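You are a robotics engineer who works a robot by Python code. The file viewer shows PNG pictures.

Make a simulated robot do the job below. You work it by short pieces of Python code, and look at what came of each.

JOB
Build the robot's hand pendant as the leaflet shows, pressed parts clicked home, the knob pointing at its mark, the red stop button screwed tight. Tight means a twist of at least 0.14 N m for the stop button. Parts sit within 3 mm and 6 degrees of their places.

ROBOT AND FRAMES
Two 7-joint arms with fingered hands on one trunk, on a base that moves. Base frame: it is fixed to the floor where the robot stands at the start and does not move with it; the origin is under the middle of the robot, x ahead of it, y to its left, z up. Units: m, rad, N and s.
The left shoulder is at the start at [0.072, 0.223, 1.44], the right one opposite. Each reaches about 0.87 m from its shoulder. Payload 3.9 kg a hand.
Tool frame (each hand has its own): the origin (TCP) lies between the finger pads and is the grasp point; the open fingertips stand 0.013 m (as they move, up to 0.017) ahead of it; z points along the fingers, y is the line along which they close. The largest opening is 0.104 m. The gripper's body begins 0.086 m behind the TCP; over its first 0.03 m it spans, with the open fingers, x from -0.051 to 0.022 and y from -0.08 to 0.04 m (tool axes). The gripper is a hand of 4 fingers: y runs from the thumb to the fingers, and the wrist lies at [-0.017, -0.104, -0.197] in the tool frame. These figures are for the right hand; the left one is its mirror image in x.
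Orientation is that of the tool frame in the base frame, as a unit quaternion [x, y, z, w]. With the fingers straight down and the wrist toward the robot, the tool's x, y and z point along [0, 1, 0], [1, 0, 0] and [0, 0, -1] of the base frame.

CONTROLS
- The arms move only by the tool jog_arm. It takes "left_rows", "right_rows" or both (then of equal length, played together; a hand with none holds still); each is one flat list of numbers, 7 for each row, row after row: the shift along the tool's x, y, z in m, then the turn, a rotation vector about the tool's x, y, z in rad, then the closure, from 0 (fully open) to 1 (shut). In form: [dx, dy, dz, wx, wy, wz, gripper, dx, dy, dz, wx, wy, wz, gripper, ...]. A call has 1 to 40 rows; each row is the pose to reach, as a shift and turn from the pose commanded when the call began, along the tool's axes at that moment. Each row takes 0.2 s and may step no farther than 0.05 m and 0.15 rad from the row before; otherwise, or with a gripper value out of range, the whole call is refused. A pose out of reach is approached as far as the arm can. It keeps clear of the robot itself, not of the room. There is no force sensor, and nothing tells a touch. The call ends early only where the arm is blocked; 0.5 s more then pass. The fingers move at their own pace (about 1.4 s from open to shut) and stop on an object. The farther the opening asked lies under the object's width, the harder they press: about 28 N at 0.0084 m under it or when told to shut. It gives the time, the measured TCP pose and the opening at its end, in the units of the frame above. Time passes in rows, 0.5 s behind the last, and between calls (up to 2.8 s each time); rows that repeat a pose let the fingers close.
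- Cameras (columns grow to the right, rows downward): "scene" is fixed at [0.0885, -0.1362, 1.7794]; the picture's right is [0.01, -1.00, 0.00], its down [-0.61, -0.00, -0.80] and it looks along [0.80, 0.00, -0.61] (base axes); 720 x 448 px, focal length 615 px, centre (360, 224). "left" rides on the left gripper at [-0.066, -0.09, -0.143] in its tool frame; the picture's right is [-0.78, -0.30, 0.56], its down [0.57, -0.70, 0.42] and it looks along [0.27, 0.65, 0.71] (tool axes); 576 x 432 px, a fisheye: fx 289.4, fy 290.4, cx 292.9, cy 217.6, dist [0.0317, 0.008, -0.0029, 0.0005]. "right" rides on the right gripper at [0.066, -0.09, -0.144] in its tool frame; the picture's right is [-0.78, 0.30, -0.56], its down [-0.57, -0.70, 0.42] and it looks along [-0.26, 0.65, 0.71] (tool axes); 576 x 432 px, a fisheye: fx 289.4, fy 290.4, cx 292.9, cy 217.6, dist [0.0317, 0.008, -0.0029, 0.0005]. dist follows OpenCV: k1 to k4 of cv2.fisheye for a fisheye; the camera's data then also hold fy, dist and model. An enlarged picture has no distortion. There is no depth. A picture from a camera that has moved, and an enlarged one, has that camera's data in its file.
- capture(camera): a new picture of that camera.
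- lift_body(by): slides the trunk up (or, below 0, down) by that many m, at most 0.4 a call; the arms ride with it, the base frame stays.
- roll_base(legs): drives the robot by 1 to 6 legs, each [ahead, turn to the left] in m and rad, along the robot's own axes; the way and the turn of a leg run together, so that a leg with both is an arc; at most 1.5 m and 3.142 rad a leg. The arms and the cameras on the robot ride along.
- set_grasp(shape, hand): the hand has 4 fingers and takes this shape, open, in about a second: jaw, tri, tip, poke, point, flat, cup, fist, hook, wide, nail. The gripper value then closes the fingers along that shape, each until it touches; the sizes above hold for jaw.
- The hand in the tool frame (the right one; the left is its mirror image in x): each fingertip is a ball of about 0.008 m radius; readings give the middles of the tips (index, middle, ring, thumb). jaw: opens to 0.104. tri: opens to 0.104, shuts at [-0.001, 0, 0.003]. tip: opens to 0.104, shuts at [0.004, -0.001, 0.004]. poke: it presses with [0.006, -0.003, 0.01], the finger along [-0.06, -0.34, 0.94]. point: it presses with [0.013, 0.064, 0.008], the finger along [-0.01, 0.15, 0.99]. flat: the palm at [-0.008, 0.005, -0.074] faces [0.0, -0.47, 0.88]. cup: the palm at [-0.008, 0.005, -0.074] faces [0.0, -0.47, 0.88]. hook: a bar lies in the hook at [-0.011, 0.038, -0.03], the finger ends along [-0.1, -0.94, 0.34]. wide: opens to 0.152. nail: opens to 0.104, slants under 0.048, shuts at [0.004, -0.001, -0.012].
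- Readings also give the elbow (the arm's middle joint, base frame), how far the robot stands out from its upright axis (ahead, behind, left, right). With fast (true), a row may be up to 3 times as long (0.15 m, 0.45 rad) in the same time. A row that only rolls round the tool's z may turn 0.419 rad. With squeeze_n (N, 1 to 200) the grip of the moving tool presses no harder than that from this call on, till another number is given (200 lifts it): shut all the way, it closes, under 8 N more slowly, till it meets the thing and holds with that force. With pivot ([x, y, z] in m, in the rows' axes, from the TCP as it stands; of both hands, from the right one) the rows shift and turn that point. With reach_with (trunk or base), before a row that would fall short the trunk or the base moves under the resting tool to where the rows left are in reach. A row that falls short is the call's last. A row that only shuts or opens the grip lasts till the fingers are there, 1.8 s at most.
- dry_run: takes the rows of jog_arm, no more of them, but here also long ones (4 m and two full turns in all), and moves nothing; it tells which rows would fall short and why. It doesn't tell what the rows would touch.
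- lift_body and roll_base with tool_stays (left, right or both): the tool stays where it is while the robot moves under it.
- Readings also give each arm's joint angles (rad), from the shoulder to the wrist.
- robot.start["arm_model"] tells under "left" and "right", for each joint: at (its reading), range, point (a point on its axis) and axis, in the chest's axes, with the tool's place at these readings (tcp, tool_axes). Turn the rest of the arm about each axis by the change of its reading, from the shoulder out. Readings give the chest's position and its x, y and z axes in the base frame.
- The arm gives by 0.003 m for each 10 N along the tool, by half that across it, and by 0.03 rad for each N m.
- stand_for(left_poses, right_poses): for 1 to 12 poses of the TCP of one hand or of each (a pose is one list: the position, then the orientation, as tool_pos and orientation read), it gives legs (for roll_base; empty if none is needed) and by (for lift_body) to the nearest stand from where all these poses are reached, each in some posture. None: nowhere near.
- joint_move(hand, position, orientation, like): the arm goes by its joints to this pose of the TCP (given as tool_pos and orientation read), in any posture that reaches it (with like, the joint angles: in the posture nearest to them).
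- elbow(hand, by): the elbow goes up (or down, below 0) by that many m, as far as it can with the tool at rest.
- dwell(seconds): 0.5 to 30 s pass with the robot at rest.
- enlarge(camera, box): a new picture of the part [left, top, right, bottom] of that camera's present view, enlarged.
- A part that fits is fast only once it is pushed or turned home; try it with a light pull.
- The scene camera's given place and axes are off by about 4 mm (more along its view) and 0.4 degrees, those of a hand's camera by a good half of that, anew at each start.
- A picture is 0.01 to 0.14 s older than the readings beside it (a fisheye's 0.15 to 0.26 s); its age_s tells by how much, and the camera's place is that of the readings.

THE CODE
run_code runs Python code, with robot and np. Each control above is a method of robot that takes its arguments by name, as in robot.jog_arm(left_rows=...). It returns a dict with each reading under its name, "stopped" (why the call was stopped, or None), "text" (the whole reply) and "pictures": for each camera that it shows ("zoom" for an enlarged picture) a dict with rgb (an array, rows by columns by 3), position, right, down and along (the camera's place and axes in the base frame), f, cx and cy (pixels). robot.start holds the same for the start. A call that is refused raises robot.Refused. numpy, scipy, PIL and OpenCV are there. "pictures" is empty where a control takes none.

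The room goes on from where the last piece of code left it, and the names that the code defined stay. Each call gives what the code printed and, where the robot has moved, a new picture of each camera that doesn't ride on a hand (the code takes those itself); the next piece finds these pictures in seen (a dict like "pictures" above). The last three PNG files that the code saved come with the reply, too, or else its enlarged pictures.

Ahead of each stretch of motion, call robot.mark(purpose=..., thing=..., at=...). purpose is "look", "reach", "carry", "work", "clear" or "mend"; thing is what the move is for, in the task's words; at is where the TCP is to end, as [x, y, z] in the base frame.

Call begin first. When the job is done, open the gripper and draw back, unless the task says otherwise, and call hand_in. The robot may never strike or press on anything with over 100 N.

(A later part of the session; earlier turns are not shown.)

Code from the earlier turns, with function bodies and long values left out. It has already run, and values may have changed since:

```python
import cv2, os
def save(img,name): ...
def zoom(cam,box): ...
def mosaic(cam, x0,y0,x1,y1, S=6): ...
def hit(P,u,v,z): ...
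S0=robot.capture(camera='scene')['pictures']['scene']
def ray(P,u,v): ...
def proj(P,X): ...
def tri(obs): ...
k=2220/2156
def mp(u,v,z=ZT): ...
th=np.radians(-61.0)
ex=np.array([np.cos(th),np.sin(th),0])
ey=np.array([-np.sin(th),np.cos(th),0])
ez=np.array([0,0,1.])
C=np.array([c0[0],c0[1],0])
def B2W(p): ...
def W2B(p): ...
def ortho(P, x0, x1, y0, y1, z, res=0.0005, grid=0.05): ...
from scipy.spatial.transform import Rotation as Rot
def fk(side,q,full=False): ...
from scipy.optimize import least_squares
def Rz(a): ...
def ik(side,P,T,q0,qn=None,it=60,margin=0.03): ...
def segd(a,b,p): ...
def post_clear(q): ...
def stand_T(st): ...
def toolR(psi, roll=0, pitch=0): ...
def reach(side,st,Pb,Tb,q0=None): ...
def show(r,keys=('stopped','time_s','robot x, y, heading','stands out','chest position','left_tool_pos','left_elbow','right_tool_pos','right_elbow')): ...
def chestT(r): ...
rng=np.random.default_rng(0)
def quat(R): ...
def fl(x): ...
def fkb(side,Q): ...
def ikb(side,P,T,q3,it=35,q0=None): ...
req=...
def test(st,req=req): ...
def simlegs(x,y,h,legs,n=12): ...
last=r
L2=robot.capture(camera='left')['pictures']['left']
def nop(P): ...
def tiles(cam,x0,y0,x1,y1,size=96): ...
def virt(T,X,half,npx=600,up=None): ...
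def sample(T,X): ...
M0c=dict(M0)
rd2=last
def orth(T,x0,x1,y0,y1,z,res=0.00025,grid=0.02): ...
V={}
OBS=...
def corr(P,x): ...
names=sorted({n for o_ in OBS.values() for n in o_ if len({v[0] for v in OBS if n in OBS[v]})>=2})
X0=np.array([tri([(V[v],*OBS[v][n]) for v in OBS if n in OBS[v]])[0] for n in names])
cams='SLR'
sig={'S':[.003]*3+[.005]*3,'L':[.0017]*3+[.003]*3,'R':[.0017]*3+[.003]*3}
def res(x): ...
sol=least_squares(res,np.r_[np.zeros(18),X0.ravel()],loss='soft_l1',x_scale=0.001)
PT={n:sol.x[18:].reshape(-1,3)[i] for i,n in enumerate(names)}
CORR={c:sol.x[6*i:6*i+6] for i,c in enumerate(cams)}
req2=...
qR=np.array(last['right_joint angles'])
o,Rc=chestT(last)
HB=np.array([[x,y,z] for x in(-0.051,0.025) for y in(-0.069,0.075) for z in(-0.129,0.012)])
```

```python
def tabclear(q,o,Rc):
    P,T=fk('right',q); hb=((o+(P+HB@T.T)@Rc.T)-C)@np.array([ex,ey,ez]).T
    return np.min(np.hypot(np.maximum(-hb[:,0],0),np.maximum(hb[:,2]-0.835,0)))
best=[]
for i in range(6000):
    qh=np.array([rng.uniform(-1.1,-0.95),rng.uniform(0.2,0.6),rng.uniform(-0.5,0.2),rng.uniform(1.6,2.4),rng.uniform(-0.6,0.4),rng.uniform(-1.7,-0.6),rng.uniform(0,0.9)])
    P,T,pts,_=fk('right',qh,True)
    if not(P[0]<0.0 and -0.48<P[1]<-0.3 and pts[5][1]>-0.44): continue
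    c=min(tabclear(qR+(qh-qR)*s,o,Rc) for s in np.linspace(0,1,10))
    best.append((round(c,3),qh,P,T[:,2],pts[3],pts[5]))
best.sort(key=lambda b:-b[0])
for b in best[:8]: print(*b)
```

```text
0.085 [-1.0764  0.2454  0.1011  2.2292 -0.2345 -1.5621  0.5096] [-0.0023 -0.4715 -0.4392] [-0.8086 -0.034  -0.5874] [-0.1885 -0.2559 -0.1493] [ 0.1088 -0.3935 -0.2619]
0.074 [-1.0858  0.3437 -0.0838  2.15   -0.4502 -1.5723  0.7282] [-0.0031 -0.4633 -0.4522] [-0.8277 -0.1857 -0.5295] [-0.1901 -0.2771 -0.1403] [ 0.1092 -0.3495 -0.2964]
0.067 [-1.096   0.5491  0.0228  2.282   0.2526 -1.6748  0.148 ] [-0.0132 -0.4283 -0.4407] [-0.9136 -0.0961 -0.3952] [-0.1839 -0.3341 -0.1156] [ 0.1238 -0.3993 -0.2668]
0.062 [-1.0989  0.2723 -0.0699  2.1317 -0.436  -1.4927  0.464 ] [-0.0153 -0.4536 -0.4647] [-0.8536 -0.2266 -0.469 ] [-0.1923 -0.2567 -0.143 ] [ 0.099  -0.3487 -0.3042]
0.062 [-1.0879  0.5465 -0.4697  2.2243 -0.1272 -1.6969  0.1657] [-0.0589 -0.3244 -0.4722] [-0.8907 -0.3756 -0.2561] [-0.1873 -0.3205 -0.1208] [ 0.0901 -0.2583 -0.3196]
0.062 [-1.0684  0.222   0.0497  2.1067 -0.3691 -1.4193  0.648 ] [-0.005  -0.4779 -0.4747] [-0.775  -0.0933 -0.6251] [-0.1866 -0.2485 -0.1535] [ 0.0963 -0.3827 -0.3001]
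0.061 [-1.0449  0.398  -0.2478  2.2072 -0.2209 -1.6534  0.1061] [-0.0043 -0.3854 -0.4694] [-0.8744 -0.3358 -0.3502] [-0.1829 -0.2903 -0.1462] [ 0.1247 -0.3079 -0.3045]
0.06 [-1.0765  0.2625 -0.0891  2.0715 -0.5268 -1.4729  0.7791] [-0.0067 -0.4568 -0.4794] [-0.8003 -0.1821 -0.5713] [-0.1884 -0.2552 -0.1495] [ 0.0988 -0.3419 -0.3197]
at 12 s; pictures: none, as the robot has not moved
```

```python
qh=np.array([-1.07,0.28,0.05,2.22,-0.25,-1.56,0.5])
print(min(tabclear(qR+(qh-qR)*s,o,Rc) for s in np.linspace(0,1,20)))
P,T=fk('right',qh)
robot.mark(purpose='clear',thing='right hand to rest, clear of the bench',at=fl(o+Rc@P))
r=robot.joint_move(hand='right',position=fl(o+Rc@P),orientation=quat(Rc@T),like=fl(qh))
show(r); print(r['right_joint angles']); last=r
RB=np.array([ex,ey,ez]).T   # bench->world
from scipy.spatial.transform import Slerp
from scipy.ndimage import gaussian_filter1d
def meas(r=None):
    r=r or last
    return W2B(r['left_tool_pos']), RB.T@Rot.from_quat(r['left_orientation']).as_matrix()
def ypr(R):
    # psi, roll, pitch such that R=toolR(psi,roll,pitch)
    f=lambda x:Rot.from_matrix(toolR(*x).T@R).as_rotvec()
    return least_squares(f,[np.degrees(np.arctan2(R[1,1],R[0,1])),0,0]).x
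ST=dict(p=meas()[0],R=meas()[1],g=0.0)
def plan(wps,blend=0.03,acc=0.014):
    """wps: list of (pos, R, grip, step per row). returns list of (pos,R,g)"""
    P=[ST['p']]+[np.array(w[0],float) for w in wps]; Rs=[ST['R']]+[w[1] for w in wps]; G=[ST['g']]+[w[2] for w in wps]
    rv=[np.zeros(3)]
    ds=0.0005; S=[0.]
    for i in range(len(wps)):
        L_=max(np.linalg.norm(P[i+1]-P[i]),0.33*Rot.from_matrix(Rs[i].T@Rs[i+1]).magnitude(),1e-4); S.append(S[-1]+L_)
    n=max(int(S[-1]/ds),4); s=np.linspace(0,S[-1],n+1); ds=s[1]
    X=np.array([np.interp(s,S,[p[k] for p in P]) for k in range(3)]).T
    RV=(Rot.from_matrix(ST['R']).inv()*Slerp(S,Rot.from_matrix(np.array(Rs)))(np.clip(s,0,S[-1]))).as_rotvec()
    g=np.interp(s,S,G); Y=np.c_[X,RV]
    # round the corners
    Y2=Y.copy()
    for i in range(1,len(wps)):
        b=min(blend,0.45*(S[i]-S[i-1]),0.45*(S[i+1]-S[i])); m=np.where(np.abs(s-S[i])<b)[0]
        if len(m)>3:
            t=np.linspace(0,1,len(m))[:,None]; c=Y[np.argmin(np.abs(s-S[i]))]
            Y2[m]=(1-t)**2*Y[m[0]]+2*t*(1-t)*c+t**2*Y[m[-1]]
    v=np.array([wps[min(np.searchsorted(S,x,side='right')-1,len(wps)-1)][3] for x in s])
    v0=0.003; v[0]=min(v[0],0.006); v[-1]=min(v[-1],v0)
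    for i in range(1,n+1): v[i]=min(v[i],np.sqrt(v[i-1]**2+2*acc*ds))
    for i in range(n-1,-1,-1): v[i]=min(v[i],np.sqrt(v[i+1]**2+2*acc*ds))
    t=np.r_[0,np.cumsum(2*ds/(v[1:]+v[:-1]))]; N=max(1,int(np.ceil(t[-1]-0.05)))
    tt=np.linspace(0,t[-1],N+1)[1:]
    Z=np.array([np.interp(tt,t,Y2[:,k]) for k in range(6)]).T; gg=np.interp(tt,t,g)
    return [(z[:3],ST['R']@Rot.from_rotvec(z[3:]).as_matrix(),float(a)) for z,a in zip(Z,gg)]
def torows(pl):
    rows=[]
    for p,R,g in pl: rows+=fl(ST['R'].T@(p-ST['p']))+fl(Rot.from_matrix(ST['R'].T@R).as_rotvec())+[float(np.clip(g,0,1))]
    return rows
LOG=[]
def status():
    p,R=meas(); 
    print('t',last['time_s'],'stop',last['stopped'],'| meas',(p*1000).round(1),ypr(R).round(1),'| cmd',(ST['p']*1000).round(1),ypr(ST['R']).round(1),'| gap',last['left_finger_gap'],'| elbow',W2B(last['left_elbow']).round(3),'chest z',last['chest position'][2],'\n  q',last['left_joint angles'],'tips',(np.array(last['left_fingertips'])*1000).round(1).tolist())
def run(pl,quiet=False,**kw):
    global last
    while pl:
        part,pl=pl[:40],pl[40:]
        r=robot.jog_arm(left_rows=torows(part),**kw); last=r
        ST['p'],ST['R'],ST['g']=part[-1]
        LOG.append((dict(ST),{k:v for k,v in r.items() if k!='pictures'}))
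        if r['stopped'] or 'short' in r['text']:
            print('!!',r['text'][:400]); ST['p'],ST['R']=meas(); status(); raise RuntimeError('stopped')
    if not quiet: status()
    return r
def simarm(pl,q=None):
    o,Rc=chestT(last); q=np.array(last['left_joint angles']) if q is None else q; out=[]
    for p,R,g in pl:
        q,e1,e2=ik('left',Rc.T@(B2W(p)-o),Rc.T@RB@R,q,it=15)
        pts=fk('left',q,True)[2]; out.append((q,e1,W2B(o+Rc@pts[3])))
    return out
status()
```

```text
0.07914618025974163
stopped None
time_s 13.9
robot x, y, heading [0.7261, 0.1736, -0.697]
stands out [0.569, 0.252, 0.408, 0.545]
chest position [0.7231, 0.1766, 1.4379]
left_tool_pos [1.1763, -0.0478, 1.0883]
left_elbow [1.0285, 0.3541, 1.1725]
right_tool_pos [0.4294, -0.1818, 0.9933]
right_elbow [0.4165, 0.0967, 1.2865]
[-1.068, 0.258, 0.058, 2.22, -0.26, -1.553, 0.476]
t 13.9 stop None | meas [  93.5 -250.3 1088.3] [21.2  0.   0. ] | cmd [  93.5 -250.3 1088.3] [21.2  0.   0. ] | gap 0.1036 | elbow [-0.33  -0.185  1.172] chest z 1.4379 
  q [0.099, 0.457, -0.649, 2.143, -0.03, -1.456, 0.803] tips [[-12.3, 59.2, 2.7], [10.8, 59.7, 3.6], [35.4, 59.2, 0.0], [-0.3, -59.6, 0.9]]
at 14 s; pictures: scene
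```

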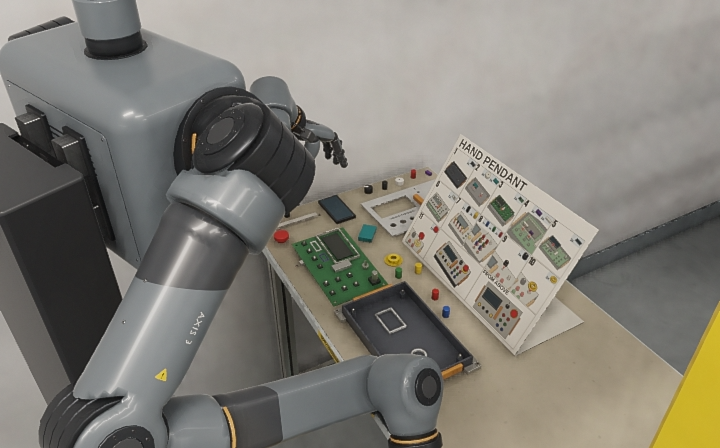

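```python
TS0=[corr(M0c,CORR['S'])]
v1=virt(TS0,B2W([0.25,0.03,0.04]),0.25,600); v2=virt(TS0,B2W([1.55,0.03,0.04]),0.25,600)
for v in (v1,v2):
    im=v['rgb']=np.ascontiguousarray(v['rgb'])
    for y,col in((0.02,(255,0,0)),(0.04,(0,255,0)),(0.06,(0,0,255))):
        for x in np.arange(-0.3,2.4,0.03):
            u=proj(v,B2W([x,y,0])); cv2.circle(im,(int(u[0]),int(u[1])),1,col,-1)
save(np.hstack([v1['rgb'],v2['rgb']]),'w.png')
print('table left edge',[W2B(hit(TS0[0],u*k,v*k,0.822)) for u,v in [(55,563),(1095,243),(600,400)]])
ST['g']=0.0
W=[0.19,-0.22,0.98]
pl=plan([(W,toolR(-5),0.3,0.04)])
for q,e,el in simarm(pl): print(q.round(2),round(e,4),el.round(3))
```

```text
table left edge [array([0.0009, 0.0156, 0.822 ]), array([0.5559, 0.0173, 0.822 ]), array([0.2726, 0.0129, 0.822 ])]
[ 0.11  0.47 -0.64  2.1   0.   -1.4   0.77] 0.0 [-0.324 -0.178  1.176]
[ 0.14  0.48 -0.64  2.02  0.07 -1.3   0.7 ] 0.0 [-0.316 -0.171  1.18 ]
[ 0.2   0.5  -0.65  1.88  0.18 -1.16  0.59] 0.0 [-0.301 -0.162  1.186]
[ 0.28  0.51 -0.67  1.74  0.29 -1.03  0.47] 0.0 [-0.281 -0.155  1.193]
[ 0.33  0.51 -0.69  1.63  0.38 -0.95  0.37] 0.0 [-0.266 -0.152  1.199]
[ 0.36  0.5  -0.7   1.59  0.42 -0.91  0.33] 0.0 [-0.259 -0.151  1.201]
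at 14 s; pictures: w.png
```

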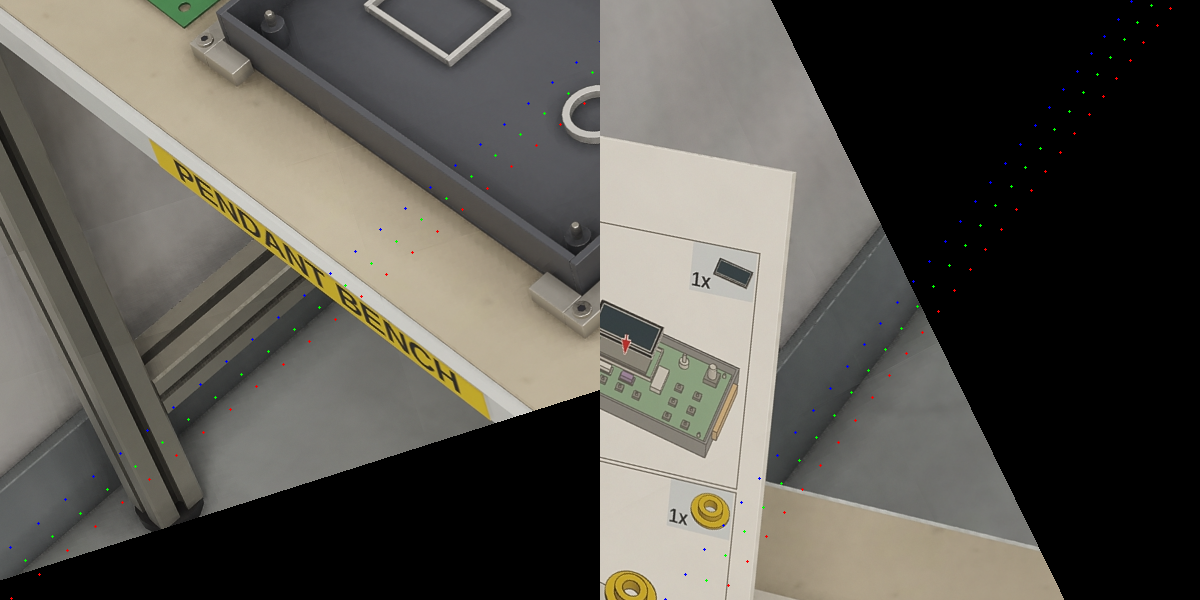

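```python
robot.mark(purpose='reach',thing='teal battery',at=fl(B2W([0.24,-0.184,0.832])))
last=robot.set_grasp(shape='tri',hand='left'); status()
run(plan([(W,toolR(-5),0.3,0.04)]))
PICS={}
def look(name,X,size=96,cam='left'):
    """enlarged hand-camera picture round bench point X"""
    F=robot.capture(camera=cam)['pictures'][cam]
    u=proj(F,B2W(X)); x0=np.clip(u[0]-size/2,0,576-size); y0=np.clip(u[1]-size/2,0,432-size)
    Z=zoom(cam,[x0,y0,x0+size,y0+size]); PICS[name]=(Z,F,{k:v for k,v in last.items() if k!='pictures'}); return Z,F
o,Rc=chestT(last); b=W2B(o); h0=np.arctan2(Rc[1,0],Rc[0,0])-th
f=lambda x:simlegs(b[0],b[1],h0,[[0.03,x[0]],[x[1],x[2]]])[-1]-[-0.15,-0.555,np.radians(-10)]
x=least_squares(f,[-0.4,0.15,-0.1]).x; print(x)
legs=[[0.03,float(x[0])],[float(x[1]),float(x[2])]]
r=robot.roll_base(legs=legs,tool_stays='left'); last=r; show(r); status()
o,Rc=chestT(last); print(W2B(o),np.degrees(np.arctan2(Rc[1,0],Rc[0,0])-th))
Z,F=look('a',[0.24,-0.184,0.83],120); save(np.hstack([np.pad(F['rgb'],((0,144),(0,0),(0,0))),Z['rgb']]),'a.png')
```

```text
t 14.8 stop None | meas [  93.2 -250.5 1088.3] [21.2  0.   0. ] | cmd [  93.5 -250.3 1088.3] [21.2  0.   0. ] | gap 0.1037 | elbow [-0.33  -0.185  1.172] chest z 1.4379 
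  q [0.099, 0.457, -0.651, 2.142, -0.03, -1.456, 0.803] tips [[-12.3, 59.2, 2.7], [10.8, 59.7, 3.6], [30.0, -6.9, -49.5], [-0.3, -59.6, 0.9]]
t 16.6 stop None | meas [ 191.5 -221.1  981. ] [-5.   0.1 -0.1] | cmd [ 190. -220.  980.] [-5.  0.  0.] | gap 0.0697 | elbow [-0.259 -0.153  1.2  ] chest z 1.4379 
  q [0.351, 0.494, -0.695, 1.59, 0.408, -0.92, 0.325] tips [[-11.0, 43.7, 3.9], [10.9, 43.9, 4.1], [30.1, -7.5, -54.0], [0.0, -43.1, 2.7]]
[-0.479   0.1448 -0.064 ]
stopped None
time_s 24.2
robot x, y, heading [0.7944, 0.0099, -1.238]
stands out [0.351, 0.251, 0.464, 0.546]
chest position [0.7945, 0.0153, 1.4384]
left_tool_pos [1.2489, -0.1217, 0.9812]
left_elbow [1.1156, 0.2801, 1.3209]
right_tool_pos [0.3569, -0.143, 0.9921]
right_elbow [0.4927, 0.106, 1.2849]
t 24.2 stop None | meas [ 193.4 -222.6  981.2] [-5.2  0.1 -0.2] | cmd [ 190. -220.  980.] [-5.  0.  0.] | gap 0.0698 | elbow [-0.223 -0.144  1.321] chest z 1.4384 
  q [-0.972, 0.757, -0.054, 2.253, 0.173, -0.548, 0.55] tips [[-11.0, 43.7, 3.9], [10.9, 43.9, 4.1], [30.1, -7.5, -54.0], [0.0, -43.1, 2.7]]
[-0.1468 -0.5536  1.4384] -9.791345153848534
at 24 s; pictures: scene, a.png
```

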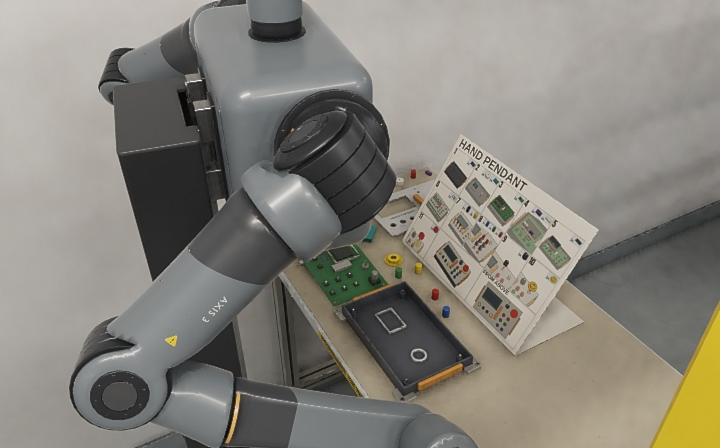

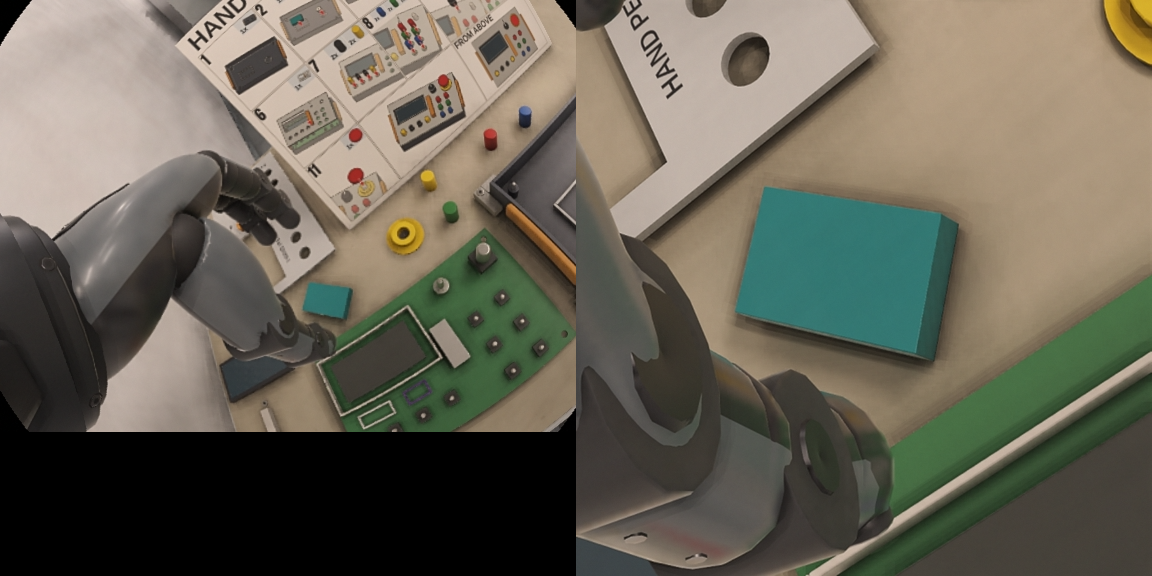

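```python
ST['p'],ST['R']=meas()
from scipy.ndimage import map_coordinates, gaussian_filter
ZT=0.822
# mount correction in the tool frame, from the adjustment
Rt2=Rot.from_quat(rd2['left_orientation']).as_matrix()
MNT=np.r_[Rt2.T@CORR['L'][:3],Rt2.T@CORR['L'][3:]]; print('mount',MNT)
def toB(P):
    Q=dict(P); Q['position']=W2B(P['position'])
    for k in('right','down','along'): Q[k]=RB.T@P[k]/np.linalg.norm(P[k])
    return Q
def hv(Z,rd,mnt=None):
    m=MNT if mnt is None else mnt
    Rt=Rot.from_quat(rd['left_orientation']).as_matrix()
    Q=toB(corr(Z,np.r_[Rt@m[:3],Rt@m[3:]])); Q['cx']-=0.5; Q['cy']-=0.5; Q['rd']=rd; Q['raw']=nop(Z); return Q
def sv(Z):
    Q=toB(corr(Z,CORR['S'])); Q['cx']-=0.5; Q['cy']-=0.5; Q['raw']=nop(Z); return Q
FULL={}
def hlook(X,size=96):
    key=last['time_s']
    if FULL.get('t')!=key: FULL['F']=robot.capture(camera='left')['pictures']['left']; FULL['t']=key
    rd={k:v for k,v in last.items() if k not in('pictures','text')}
    F=hv(FULL['F'],rd); u=proj(F,np.array(X,float)); x0=np.clip(u[0]-size/2,0,576-size); y0=np.clip(u[1]-size/2,0,432-size)
    return hv(zoom('left',[x0,y0,x0+size,y0+size]),rd)
def slook(X,w=120):
    u=proj(sv(S0),np.array(X,float)); h=w*448/720
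    return sv(zoom('scene',[u[0]-w/2,u[1]-h/2,u[0]+w/2,u[1]+h/2]))
def seg(a,b,n=12,m=0.08):
    a=np.array(a,float);b=np.array(b,float); t=np.linspace(m,1-m,n)[:,None]
    return a+(b-a)*t,np.tile(b-a,(n,1))
def rect(c,lx,ly,n=12):
    c=np.array(c,float); k=[c+[sx*lx/2,sy*ly/2,0] for sx,sy in((1,1),(1,-1),(-1,-1),(-1,1))]
    return [seg(k[i],k[(i+1)%4],n) for i in range(4)]
def circ(c,r,n=32,a0=0,a1=2*np.pi):
    a=np.linspace(a0,a1,n,endpoint=False)
    return np.array(c,float)+r*np.c_[np.cos(a),np.sin(a),0*a],np.c_[-np.sin(a),np.cos(a),0*a]
def box(lx,ly,h,cam,n=12,c=(0,0,0)):
    c=np.array(c,float); E=rect(c+[0,0,h],lx,ly,n); B=rect(c,lx,ly,n); d=cam-c
    vis=[d[0]>lx/2+.03,d[1]<-ly/2-.03,d[0]<-lx/2-.03,d[1]>ly/2+.03]
    return E+[b for b,v in zip(B,vis) if v]
def cyl(r,h,cam,c=(0,0,0),bottom=True,fil=0.0,top=True):
    c=np.array(c,float); az=np.arctan2(cam[1]-c[1],cam[0]-c[0]); E=[]
    if top and fil==0: E.append(circ(c+[0,0,h],r))
    elif top: E.append(circ(c+[0,0,h-0.4*fil],r-0.25*fil,18,az+1.75,az+2*np.pi-1.65))
    if bottom: E.append(circ(c+[0,0,0.4*fil],r-0.25*fil,16,az-1.35,az+1.45))
    for s in(-1,1):
        p=c+r*np.array([np.cos(az+s*1.53),np.sin(az+s*1.53),0]); E.append(seg(p,p+[0,0,h],8,0.15))
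    return E
def poseR(x): return Rz(x[3])@Rot.from_rotvec([x[4],x[5],0]).as_matrix()
def pts_of(model,x,V_,cam=None):
    R=poseR(x); cam=R.T@(V_['position']-x[:3]) if cam is None else cam
    E=model(x[6:],cam); P=np.vstack([e[0] for e in E])@R.T+x[:3]; T=np.vstack([e[1] for e in E])@R.T
    u=proj(V_,P); t=proj(V_,P+1e-4*T/np.linalg.norm(T,axis=1,keepdims=True))-u; t/=np.linalg.norm(t,axis=1,keepdims=True)
    return u,np.c_[-t[:,1],t[:,0]],cam
def grads(V_):
    if 'gx' not in V_:
        im=np.sqrt(V_['rgb'].astype(np.float32)/255+0.01)*160; im=cv2.GaussianBlur(im,(0,0),1.0)
        V_['gx']=cv2.Sobel(im,-1,1,0)/8; V_['gy']=cv2.Sobel(im,-1,0,1)/8
    return V_['gx'],V_['gy']
def gmag(V_,U,N):
    gx,gy=grads(V_); U=U.astype(np.float32)
    a=cv2.remap(gx,U[...,0],U[...,1],cv2.INTER_LINEAR); b=cv2.remap(gy,U[...,0],U[...,1],cv2.INTER_LINEAR)
    return np.linalg.norm(a*N[:,None,0:1]+b*N[:,None,1:2],axis=-1)
def fit(views,model,x0,sig,coarse=0.004,rng_mm=(0.9,0.5,0.35),thr=1.2,verbose=True):
    """x = pos(3), yaw, tilt x, tilt y, shape...; sig 0 = fixed"""
    x0=np.array(x0,float); sig=np.array(sig,float); fr=np.where(sig>0)[0]; x=x0.copy()
    sc=[V_['f']/((x[:3]-V_['position'])@V_['along'])/1000 for V_ in views]
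    if coarse:
        V_=views[0]; best=(-1,)
        for dy in (np.radians([-3,-1.5,0,1.5,3]) if sig[3]>0.02 else [0]):
            xx=x.copy(); xx[3]+=dy; u,N,_=pts_of(model,xx,V_)
            g=np.arange(-coarse,coarse+1e-9,0.00025); D=np.array([[a,b,0] for a in g for b in g])
            sh=proj(V_,x[:3]+D)-proj(V_,x[:3])
            s=np.minimum(gmag(V_,u[:,None]+sh[None],N),6).mean(0); i=s.argmax()
            if s[i]>best[0]: best=(s[i],D[i],dy)
        x[:3]+=best[1]; x[3]+=best[2]
    for rg in rng_mm:
        M=[]
        for V_,k_ in zip(views,sc):
            u,N,cam=pts_of(model,x,V_); R_=max(rg*k_,2.0); s=np.arange(-R_-1,R_+1.01,0.5); T=np.c_[N[:,1],-N[:,0]]
            G=sum(gmag(V_,u[:,None]+s[None,:,None]*N[:,None]+t*T[:,None],N) for t in(-2,0,2))/3
            pk=(G[:,1:-1]>=G[:,:-2])&(G[:,1:-1]>G[:,2:]); W_=G[:,1:-1]*pk*np.exp(-0.5*(s[1:-1]/R_)**2)
            i=W_.argmax(1)+1; j=np.arange(len(u)); a,b,c=G[j,i-1],G[j,i],G[j,i+1]
            d=s[i]+0.25*(a-c)/np.minimum(a-2*b+c,-1e-6); ok=(W_.max(1)>thr)
            M.append((u+np.clip(d,-R_-1,R_+1)[:,None]*N,N,ok,cam))
        def rs(z):
            xx=x.copy(); xx[fr]=z; out=[]
            for V_,(e,N,ok,cam) in zip(views,M):
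                out.append((((pts_of(model,xx,V_,cam)[0]-e)*N).sum(1)/0.7)[ok])
            r_=np.concatenate(out); r_=np.sign(r_)*np.sqrt(np.log1p(r_**2))
            return np.r_[r_,(z-x0[fr])/sig[fr]]
        x[fr]=least_squares(rs,x[fr],x_scale=sig[fr],diff_step=None).x
    info=[]
    for V_,(e,N,ok,cam),k_ in zip(views,M,sc):
        u=pts_of(model,x,V_,cam)[0]; r_=((u-e)*N).sum(1); good=ok&(np.abs(r_)<max(1.5,0.2*k_))
        V_.setdefault('ov',[]).append((u,good)); info.append('%d/%d %.2fmm'%(good.sum(),len(u),np.sqrt(np.mean(r_[good]**2))/k_ if good.any() else -1))
        V_.setdefault('edges',[]).append((model,x.copy(),e,N,good,cam))
    if verbose: print('fit',(x[:3]*1000).round(2),'deg',np.degrees(x[3:6]).round(2),'shape',(x[6:]*1000).round(2),info)
    return x
def ov(V_,gain=1.0):
    im=np.ascontiguousarray(np.clip(V_['rgb']*gain,0,255).astype(np.uint8))
    for u,good in V_.get('ov',[]):
        for p,g in zip(u,good):
            if np.all(np.abs(p)<5000): cv2.circle(im,(int(round(p[0]*4)),int(round(p[1]*4))),5,(0,255,0) if g else (255,0,255),-1,cv2.LINE_AA,2)
    return im
def panel(*ims,name='p.png'):
    ims=[ov(i) if isinstance(i,dict) else i for i in ims]; h=max(i.shape[0] for i in ims)
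    save(np.hstack([np.pad(i,((0,h-i.shape[0]),(0,0),(0,0))) for i in ims]),name)
mbox=lambda s,cam:box(s[0],s[1],s[2],cam)
H1=hlook([0.24,-0.184,0.83]); 
SM=toB(TS0[0]); SM['cx']-=0.5; SM['cy']-=0.5
def crop(V_,X,n=260):
    u=proj(V_,np.array(X,float)); x0=int(max(0,u[0]-n/2)); y0=int(max(0,u[1]-n/2)); Q={k:v for k,v in V_.items() if k not in('gx','gy','ov','edges')}
    Q['rgb']=V_['rgb'][y0:y0+n,x0:x0+n]; Q['cx']=V_['cx']-x0; Q['cy']=V_['cy']-y0; return Q
xb=fit([H1],mbox,[0.24,-0.184,ZT,np.radians(-43),0,0,0.034,0.056,0.012],[.01,.01,0,.1,0,0,.003,.003,.003])
Sb=crop(SM,xb[:3]); xs=fit([Sb],mbox,xb,[.01,.01,0,.1,0,0,.003,.003,.003])
panel(H1,Sb)
```

```text
mount [-0.0004  0.0014  0.0009  0.0026  0.0019 -0.0009]
fit [ 240.61 -181.    822.  ] deg [-43.77   0.     0.  ] shape [35.54 55.82 11.24] ['56/60 0.04mm']
fit [ 241.15 -182.4   822.  ] deg [-43.69   0.     0.  ] shape [34.7  54.69 11.8 ] ['72/72 0.09mm']
at 24 s; pictures: p.png
```

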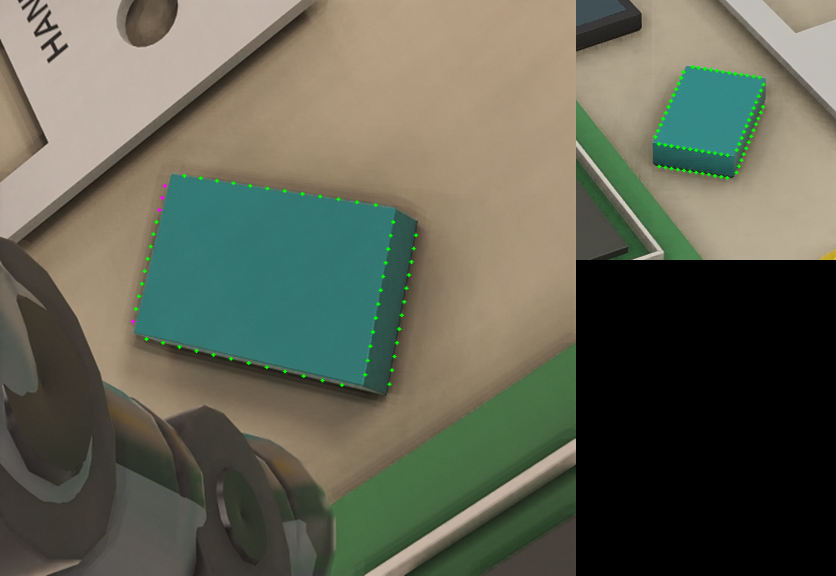

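```python
def grads(V_):
    if 'gx' not in V_:
        lab=cv2.cvtColor(V_['rgb'].astype(np.float32)/255,cv2.COLOR_RGB2LAB)
        im=lab*np.array([V_.get('wl',1.3),2.5,2.5],np.float32); im=cv2.GaussianBlur(im,(0,0),1.0)
        V_['gx']=cv2.Sobel(im,-1,1,0)/8; V_['gy']=cv2.Sobel(im,-1,0,1)/8
    return V_['gx'],V_['gy']
def fresh(V_,**kw):
    Q={k:v for k,v in V_.items() if k not in('gx','gy','ov','edges')}; Q.update(kw); return Q
H1=fresh(H1,wl=0.7); Sb=fresh(Sb,wl=0.7)
xb=fit([H1],mbox,[0.24,-0.184,ZT,np.radians(-43),0,0,0.034,0.054,0.012],[.01,.01,0,.1,0,0,.003,.003,.003],rng_mm=(1.5,1,0.5,0.3))
xs=fit([Sb],mbox,xb,[.01,.01,0,.1,0,0,.003,.003,.003],rng_mm=(1.5,1,0.5))
panel(H1,Sb)
pl=plan([([0.241,-0.182,0.90],toolR(-43.7),0.5,0.04),([0.241,-0.182,0.855],toolR(-43.7),0.5,0.02)])
for q,e,el in simarm(pl): print(q.round(2),round(e,4),el.round(3))
```

```text
fit [ 240.8  -181.39  822.  ] deg [-43.74   0.     0.  ] shape [35.07 55.08 10.77] ['60/60 0.02mm']
fit [ 241.32 -181.92  822.  ] deg [-43.72   0.     0.  ] shape [34.83 54.93 11.51] ['72/72 0.12mm']
[-0.96  0.79 -0.06  2.23  0.2  -0.52  0.53] 0.0 [-0.216 -0.135  1.324]
[-0.93  0.88 -0.08  2.18  0.27 -0.45  0.49] 0.0 [-0.198 -0.119  1.332]
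[-0.89  1.01 -0.12  2.11  0.37 -0.35  0.43] 0.0 [-0.168 -0.097  1.345]
[-0.81  1.15 -0.21  2.03  0.48 -0.23  0.37] 0.0 [-0.132 -0.078  1.359]
[-0.69  1.3  -0.37  1.94  0.58 -0.1   0.31] 0.0 [-0.089 -0.064  1.375]
[-0.47  1.44 -0.63  1.86  0.67  0.04  0.26] 0.0 [-0.042 -0.059  1.388]
[-0.26  1.49 -0.9   1.78  0.69  0.14  0.26] 0.0 [-0.011 -0.06   1.391]
[-0.17  1.45 -1.    1.72  0.66  0.17  0.27] 0.0 [-0.002 -0.063  1.38 ]
[-0.12  1.4  -1.06  1.65  0.65  0.19  0.27] 0.0 [ 0.001 -0.068  1.363]
[-0.1   1.37 -1.08  1.61  0.65  0.2   0.27] 0.0 [ 0.003 -0.071  1.355]
at 24 s; pictures: p.png
```

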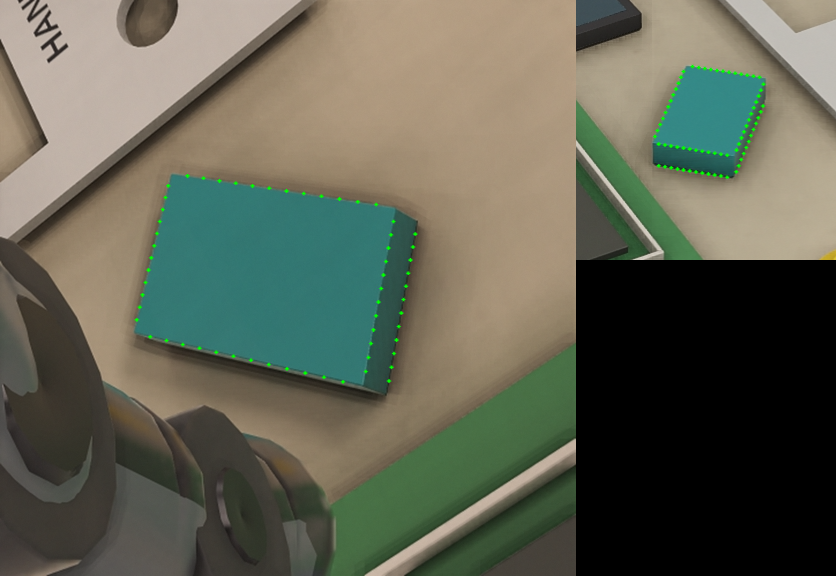

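```python
run(pl)
H2=hlook([0.241,-0.182,0.83],130); H2['wl']=0.7
xb2=fit([H2],mbox,[*xb[:6],0.035,0.055,0.011],[.01,.01,.005,.1,0,0,0,0,.002],rng_mm=(1.5,1,0.5,0.3))
panel(H2,FULL['F']['rgb'])
```

```text
t 26.7 stop None | meas [ 241.2 -182.9  856.7] [-43.7  -0.    0.2] | cmd [ 241. -182.  855.] [-43.7   0.    0. ] | gap 0.0515 | elbow [-0.    -0.071  1.355] chest z 1.4385 
  q [-0.11, 1.368, -1.07, 1.604, 0.606, 0.197, 0.304] tips [[-10.1, 33.8, 4.2], [10.8, 33.7, 3.9], [30.1, -7.5, -54.0], [0.0, -34.5, 2.7]]
fit [ 243.73 -184.16  821.41] deg [-43.62   0.     0.  ] shape [35.   55.   10.85] ['58/72 0.06mm']
at 27 s; pictures: scene, p.png
```

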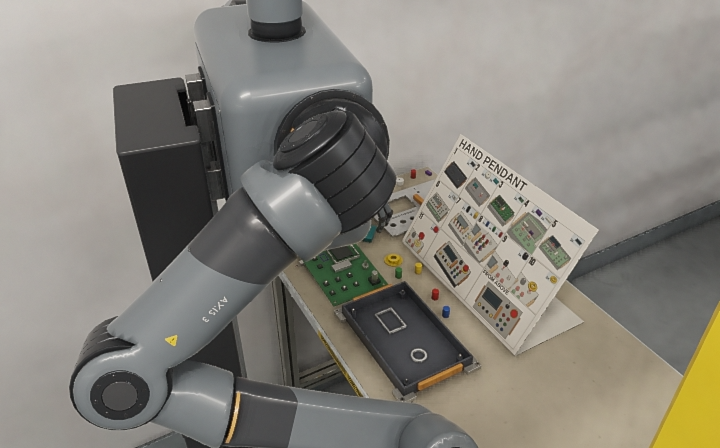

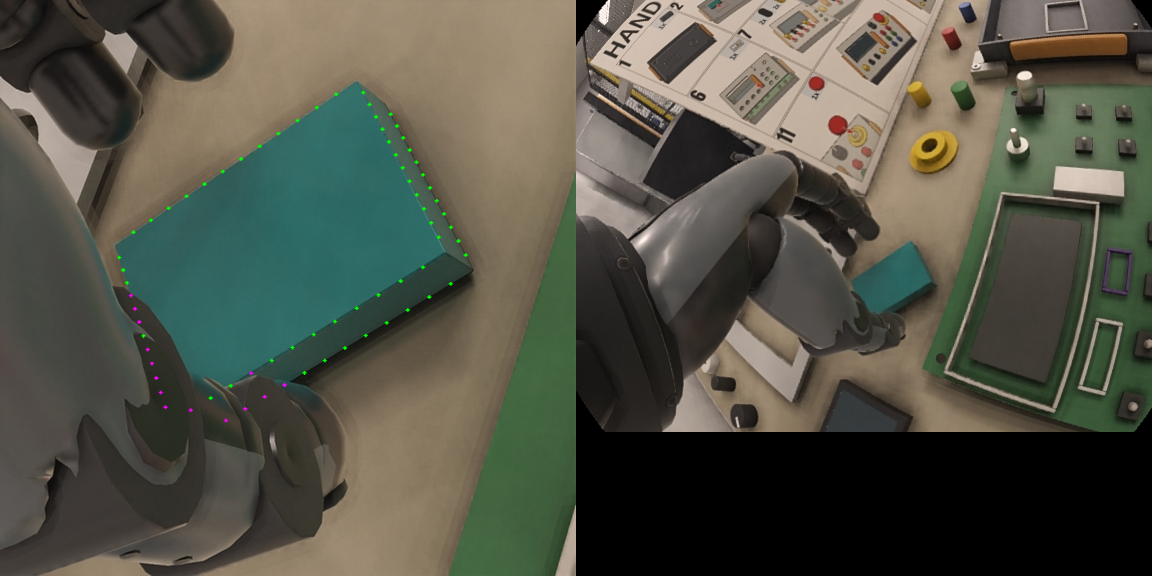

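```python
pb={n:W2B(PT[n]) for n in names}
Hh=np.array([pb[n] for n in('hFL','hFR','hNL','hNR')]); c=Hh.mean(0)
Y=(Hh[0]+Hh[2]-Hh[1]-Hh[3]); Y/=np.linalg.norm(Y); X=(Hh[0]+Hh[1]-Hh[2]-Hh[3]); X-=Y*(X@Y); X/=np.linalg.norm(X); Rp=np.c_[X,Y,np.cross(X,Y)]
print(c,Rot.from_matrix(Rp).as_rotvec(degrees=True))
for n in names:
    if n[0] in 'hcgdwusxyz' and n not in('collar','covNR','green','scr','scr2','yellow','hole1') and not n.startswith('disp'): print(n,(Rp.T@(pb[n]-c)*1000).round(1),end=' | ')
print()
for nm,Z,rd in (('H1',H1['raw'],H1['rd']),('H2',H2['raw'],H2['rd']),('L2',L2,rd2)):
    Rt=Rot.from_quat(rd['left_orientation']).as_matrix(); print(nm,Rt.T@(Z['position']-rd['left_tool_pos']),Rt.T@Z['along'],Rt.T@Z['right'])
T2=[hlook(p) for p in ([0.16,-0.16,0.835],[0.14,-0.26,0.835],[0.10,-0.19,0.835],[0.17,-0.33,0.83],[0.25,-0.33,0.83])]
panel(*[t['rgb'] for t in T2[:3]],name='p1.png'); panel(*[t['rgb'] for t in T2[3:]],name='p2.png')
```

```text
[ 0.124  -0.2537  0.8292] [ 3.0495  0.3566 -0.2906]
cFL [ 71.3 116.2  -1.2] | cFR [  70.2 -115.3    0.8] | cNR [ -70.4 -115.1   -0.6] | dFL [ 55.3 111.5   6.9] | dFR [54.5 -3.   8. ] | dNL [ -6.9 112.    5.9] | dNR [-8.3 -2.8  8.2] | gFL [21.9 -5.8  8.4] | gFR [ 21.2 -24.1  10.7] | gNL [-21.6  -5.5   7.3] | gNR [-21.9 -24.1   9.1] | hFL [ 62.1 105.8  -0.2] | hFR [  61.8 -105.4    0.2] | hNL [-62.1 104.9   0.2] | hNR [ -61.8 -105.3   -0.2] | s1 [-44.   98.8   8.9] | s2 [-43.9  69.2   8.7] | s3 [-44.   39.6   8.5] | s4 [-44.    9.9   8.6] | shaft [ 49.9 -39.7  23.5] | stud [ 45.6 -89.5  29.4] | uFL [-14.4  47.6   1.2] | uFR [-14.8  22.7   2.7] | uNL [-28.8  47.4   1.3] | uNR [-28.9  22.6   2.5] | wFL [-14.4  98.5   1.1] | wFR [-14.9  61.2   2.9] | wNL [-28.9  98.1   1.7] | wNR [-28.9  61.1   2.7] | xL [  3.7 -47.8   9.1] | xR [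  3.6 -79.7   9.3] | yL [-26.1 -47.8   9.1] | yR [-26.  -79.4   8.7] | zL [-55.9 -47.6   8.7] | zR [-56.  -79.4   8.6] | 
H1 [-0.0659 -0.0912 -0.1443] [0.2644 0.6489 0.7134] [-0.7754 -0.2968  0.5573]
H2 [-0.0665 -0.0914 -0.1434] [0.2646 0.649  0.7133] [-0.7755 -0.2964  0.5574]
L2 [-0.066  -0.0912 -0.1445] [0.266  0.6483 0.7134] [-0.775  -0.2962  0.5582]
at 27 s; pictures: p1.png, p2.png
```

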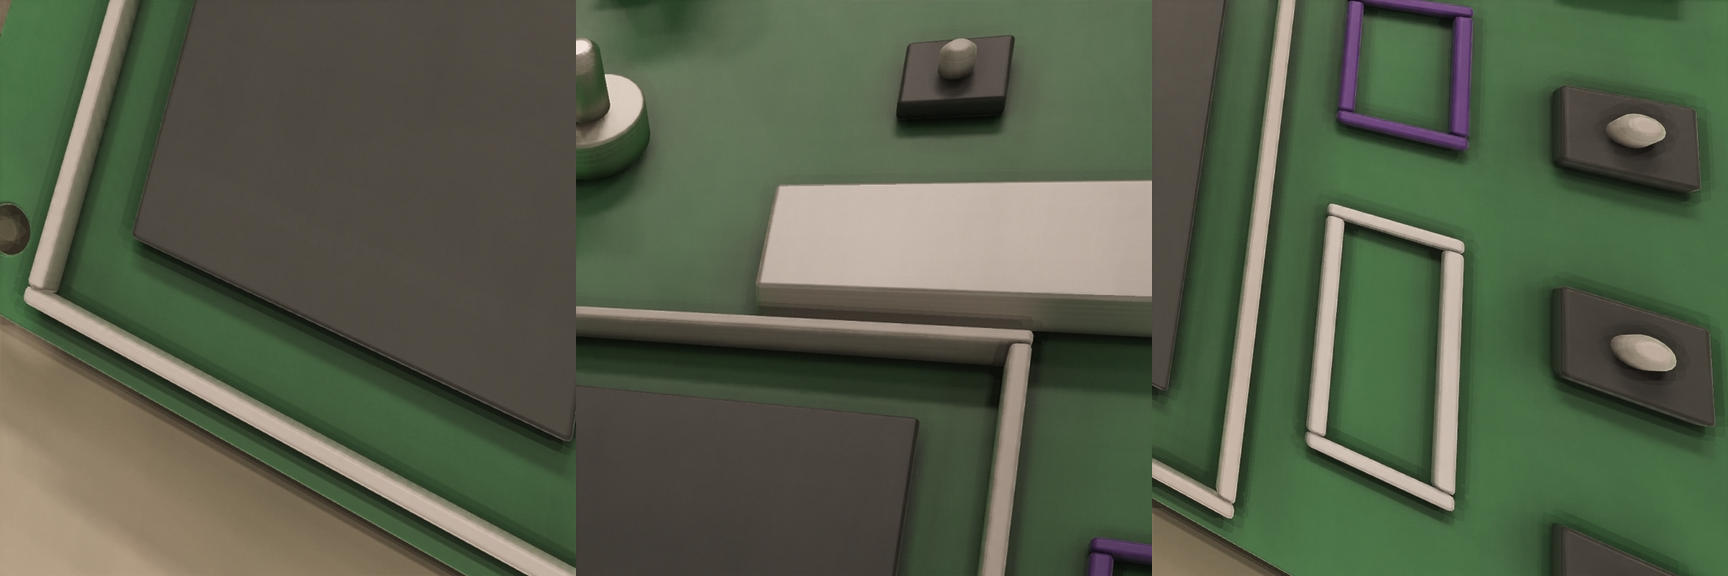

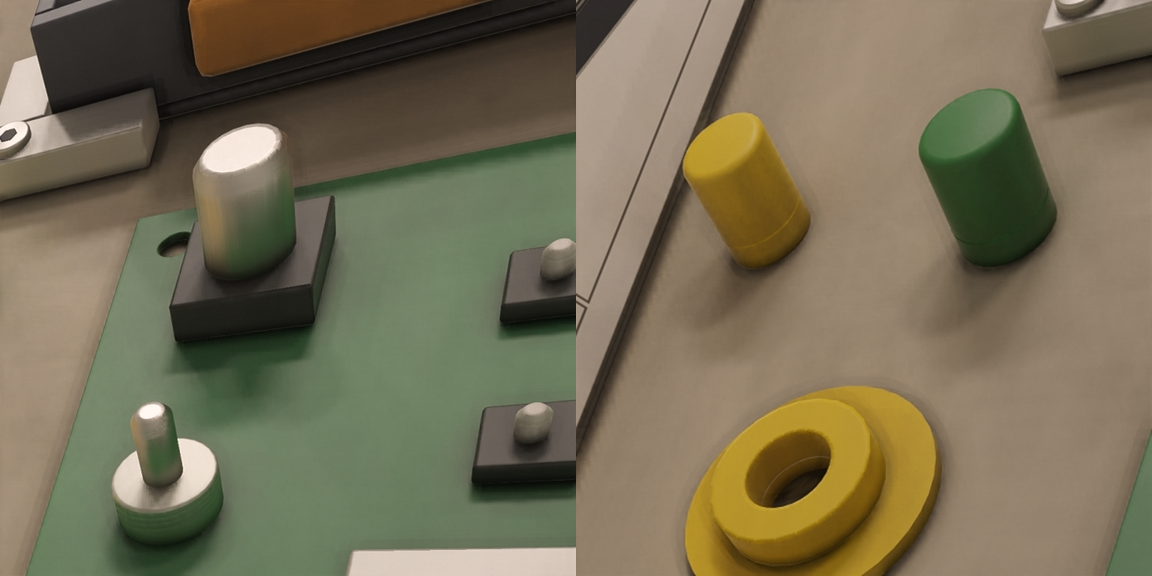

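```python
def rawview(H): 
    Q=dict(H['raw']); Q['cx']-=0.5; Q['cy']-=0.5; return Q
VO=[]  # (group, raw view in world, tool rotation, obs)
for v in OBS: VO.append((v[0]+'2',V[v],Rt2 if v[0]=='L' else None,OBS[v]))
RtH2=Rot.from_quat(H2['rd']['left_orientation']).as_matrix(); RtH1=Rot.from_quat(H1['rd']['left_orientation']).as_matrix()
for t,ob in zip(T2,[dict(dFL=(26,297)),dict(gFL=(186,286),gFR=(203,186),dNR=(456,334),xL=(382,46),uFR=(516,541)),dict(dNL=(82,512),wFL=(156,440),wNL=(301,506),wFR=(178,206),wNR=(312,245),uFL=(187,117),uNL=(315,146),s3=(492,127),s2=(504,353)),dict(cFR=(139,218),stud=(242,148),shaft=(152,411),xL=(534,411),xR=(561,247)),dict(yellow=(144,145),green=(389,125),collar=(211,469))]):
    VO.append(('L4',rawview(t),RtH2,ob))
VO.append(('L4',rawview(H2),RtH2,dict(batF=(116,245),batR=(358,81),batN=(445,252),batNb=(472,271))))
VO.append(('L3',rawview(H1),RtH1,dict(batF=(171,175),batR=(394,207),batN=(364,386),batL=(135,332),batRb=(417,221),batNb=(386,395))))
F1=PICS['a'][1]; F1r=dict(F1); F1r['cx']-=0.5; F1r['cy']-=0.5
Za=dict(PICS['a'][0]); VO.append(('L3',Za,RtH1,dict(covNR=(875-576,43),hole1=(745-576,59))))
up=lambda box:cv2.resize(F1['rgb'][box[1]:box[3],box[0]:box[2]],None,fx=4,fy=4,interpolation=cv2.INTER_CUBIC)
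save(up((310,100,576,432)),'f1.png')
```

```text
at 27 s; pictures: f1.png
```

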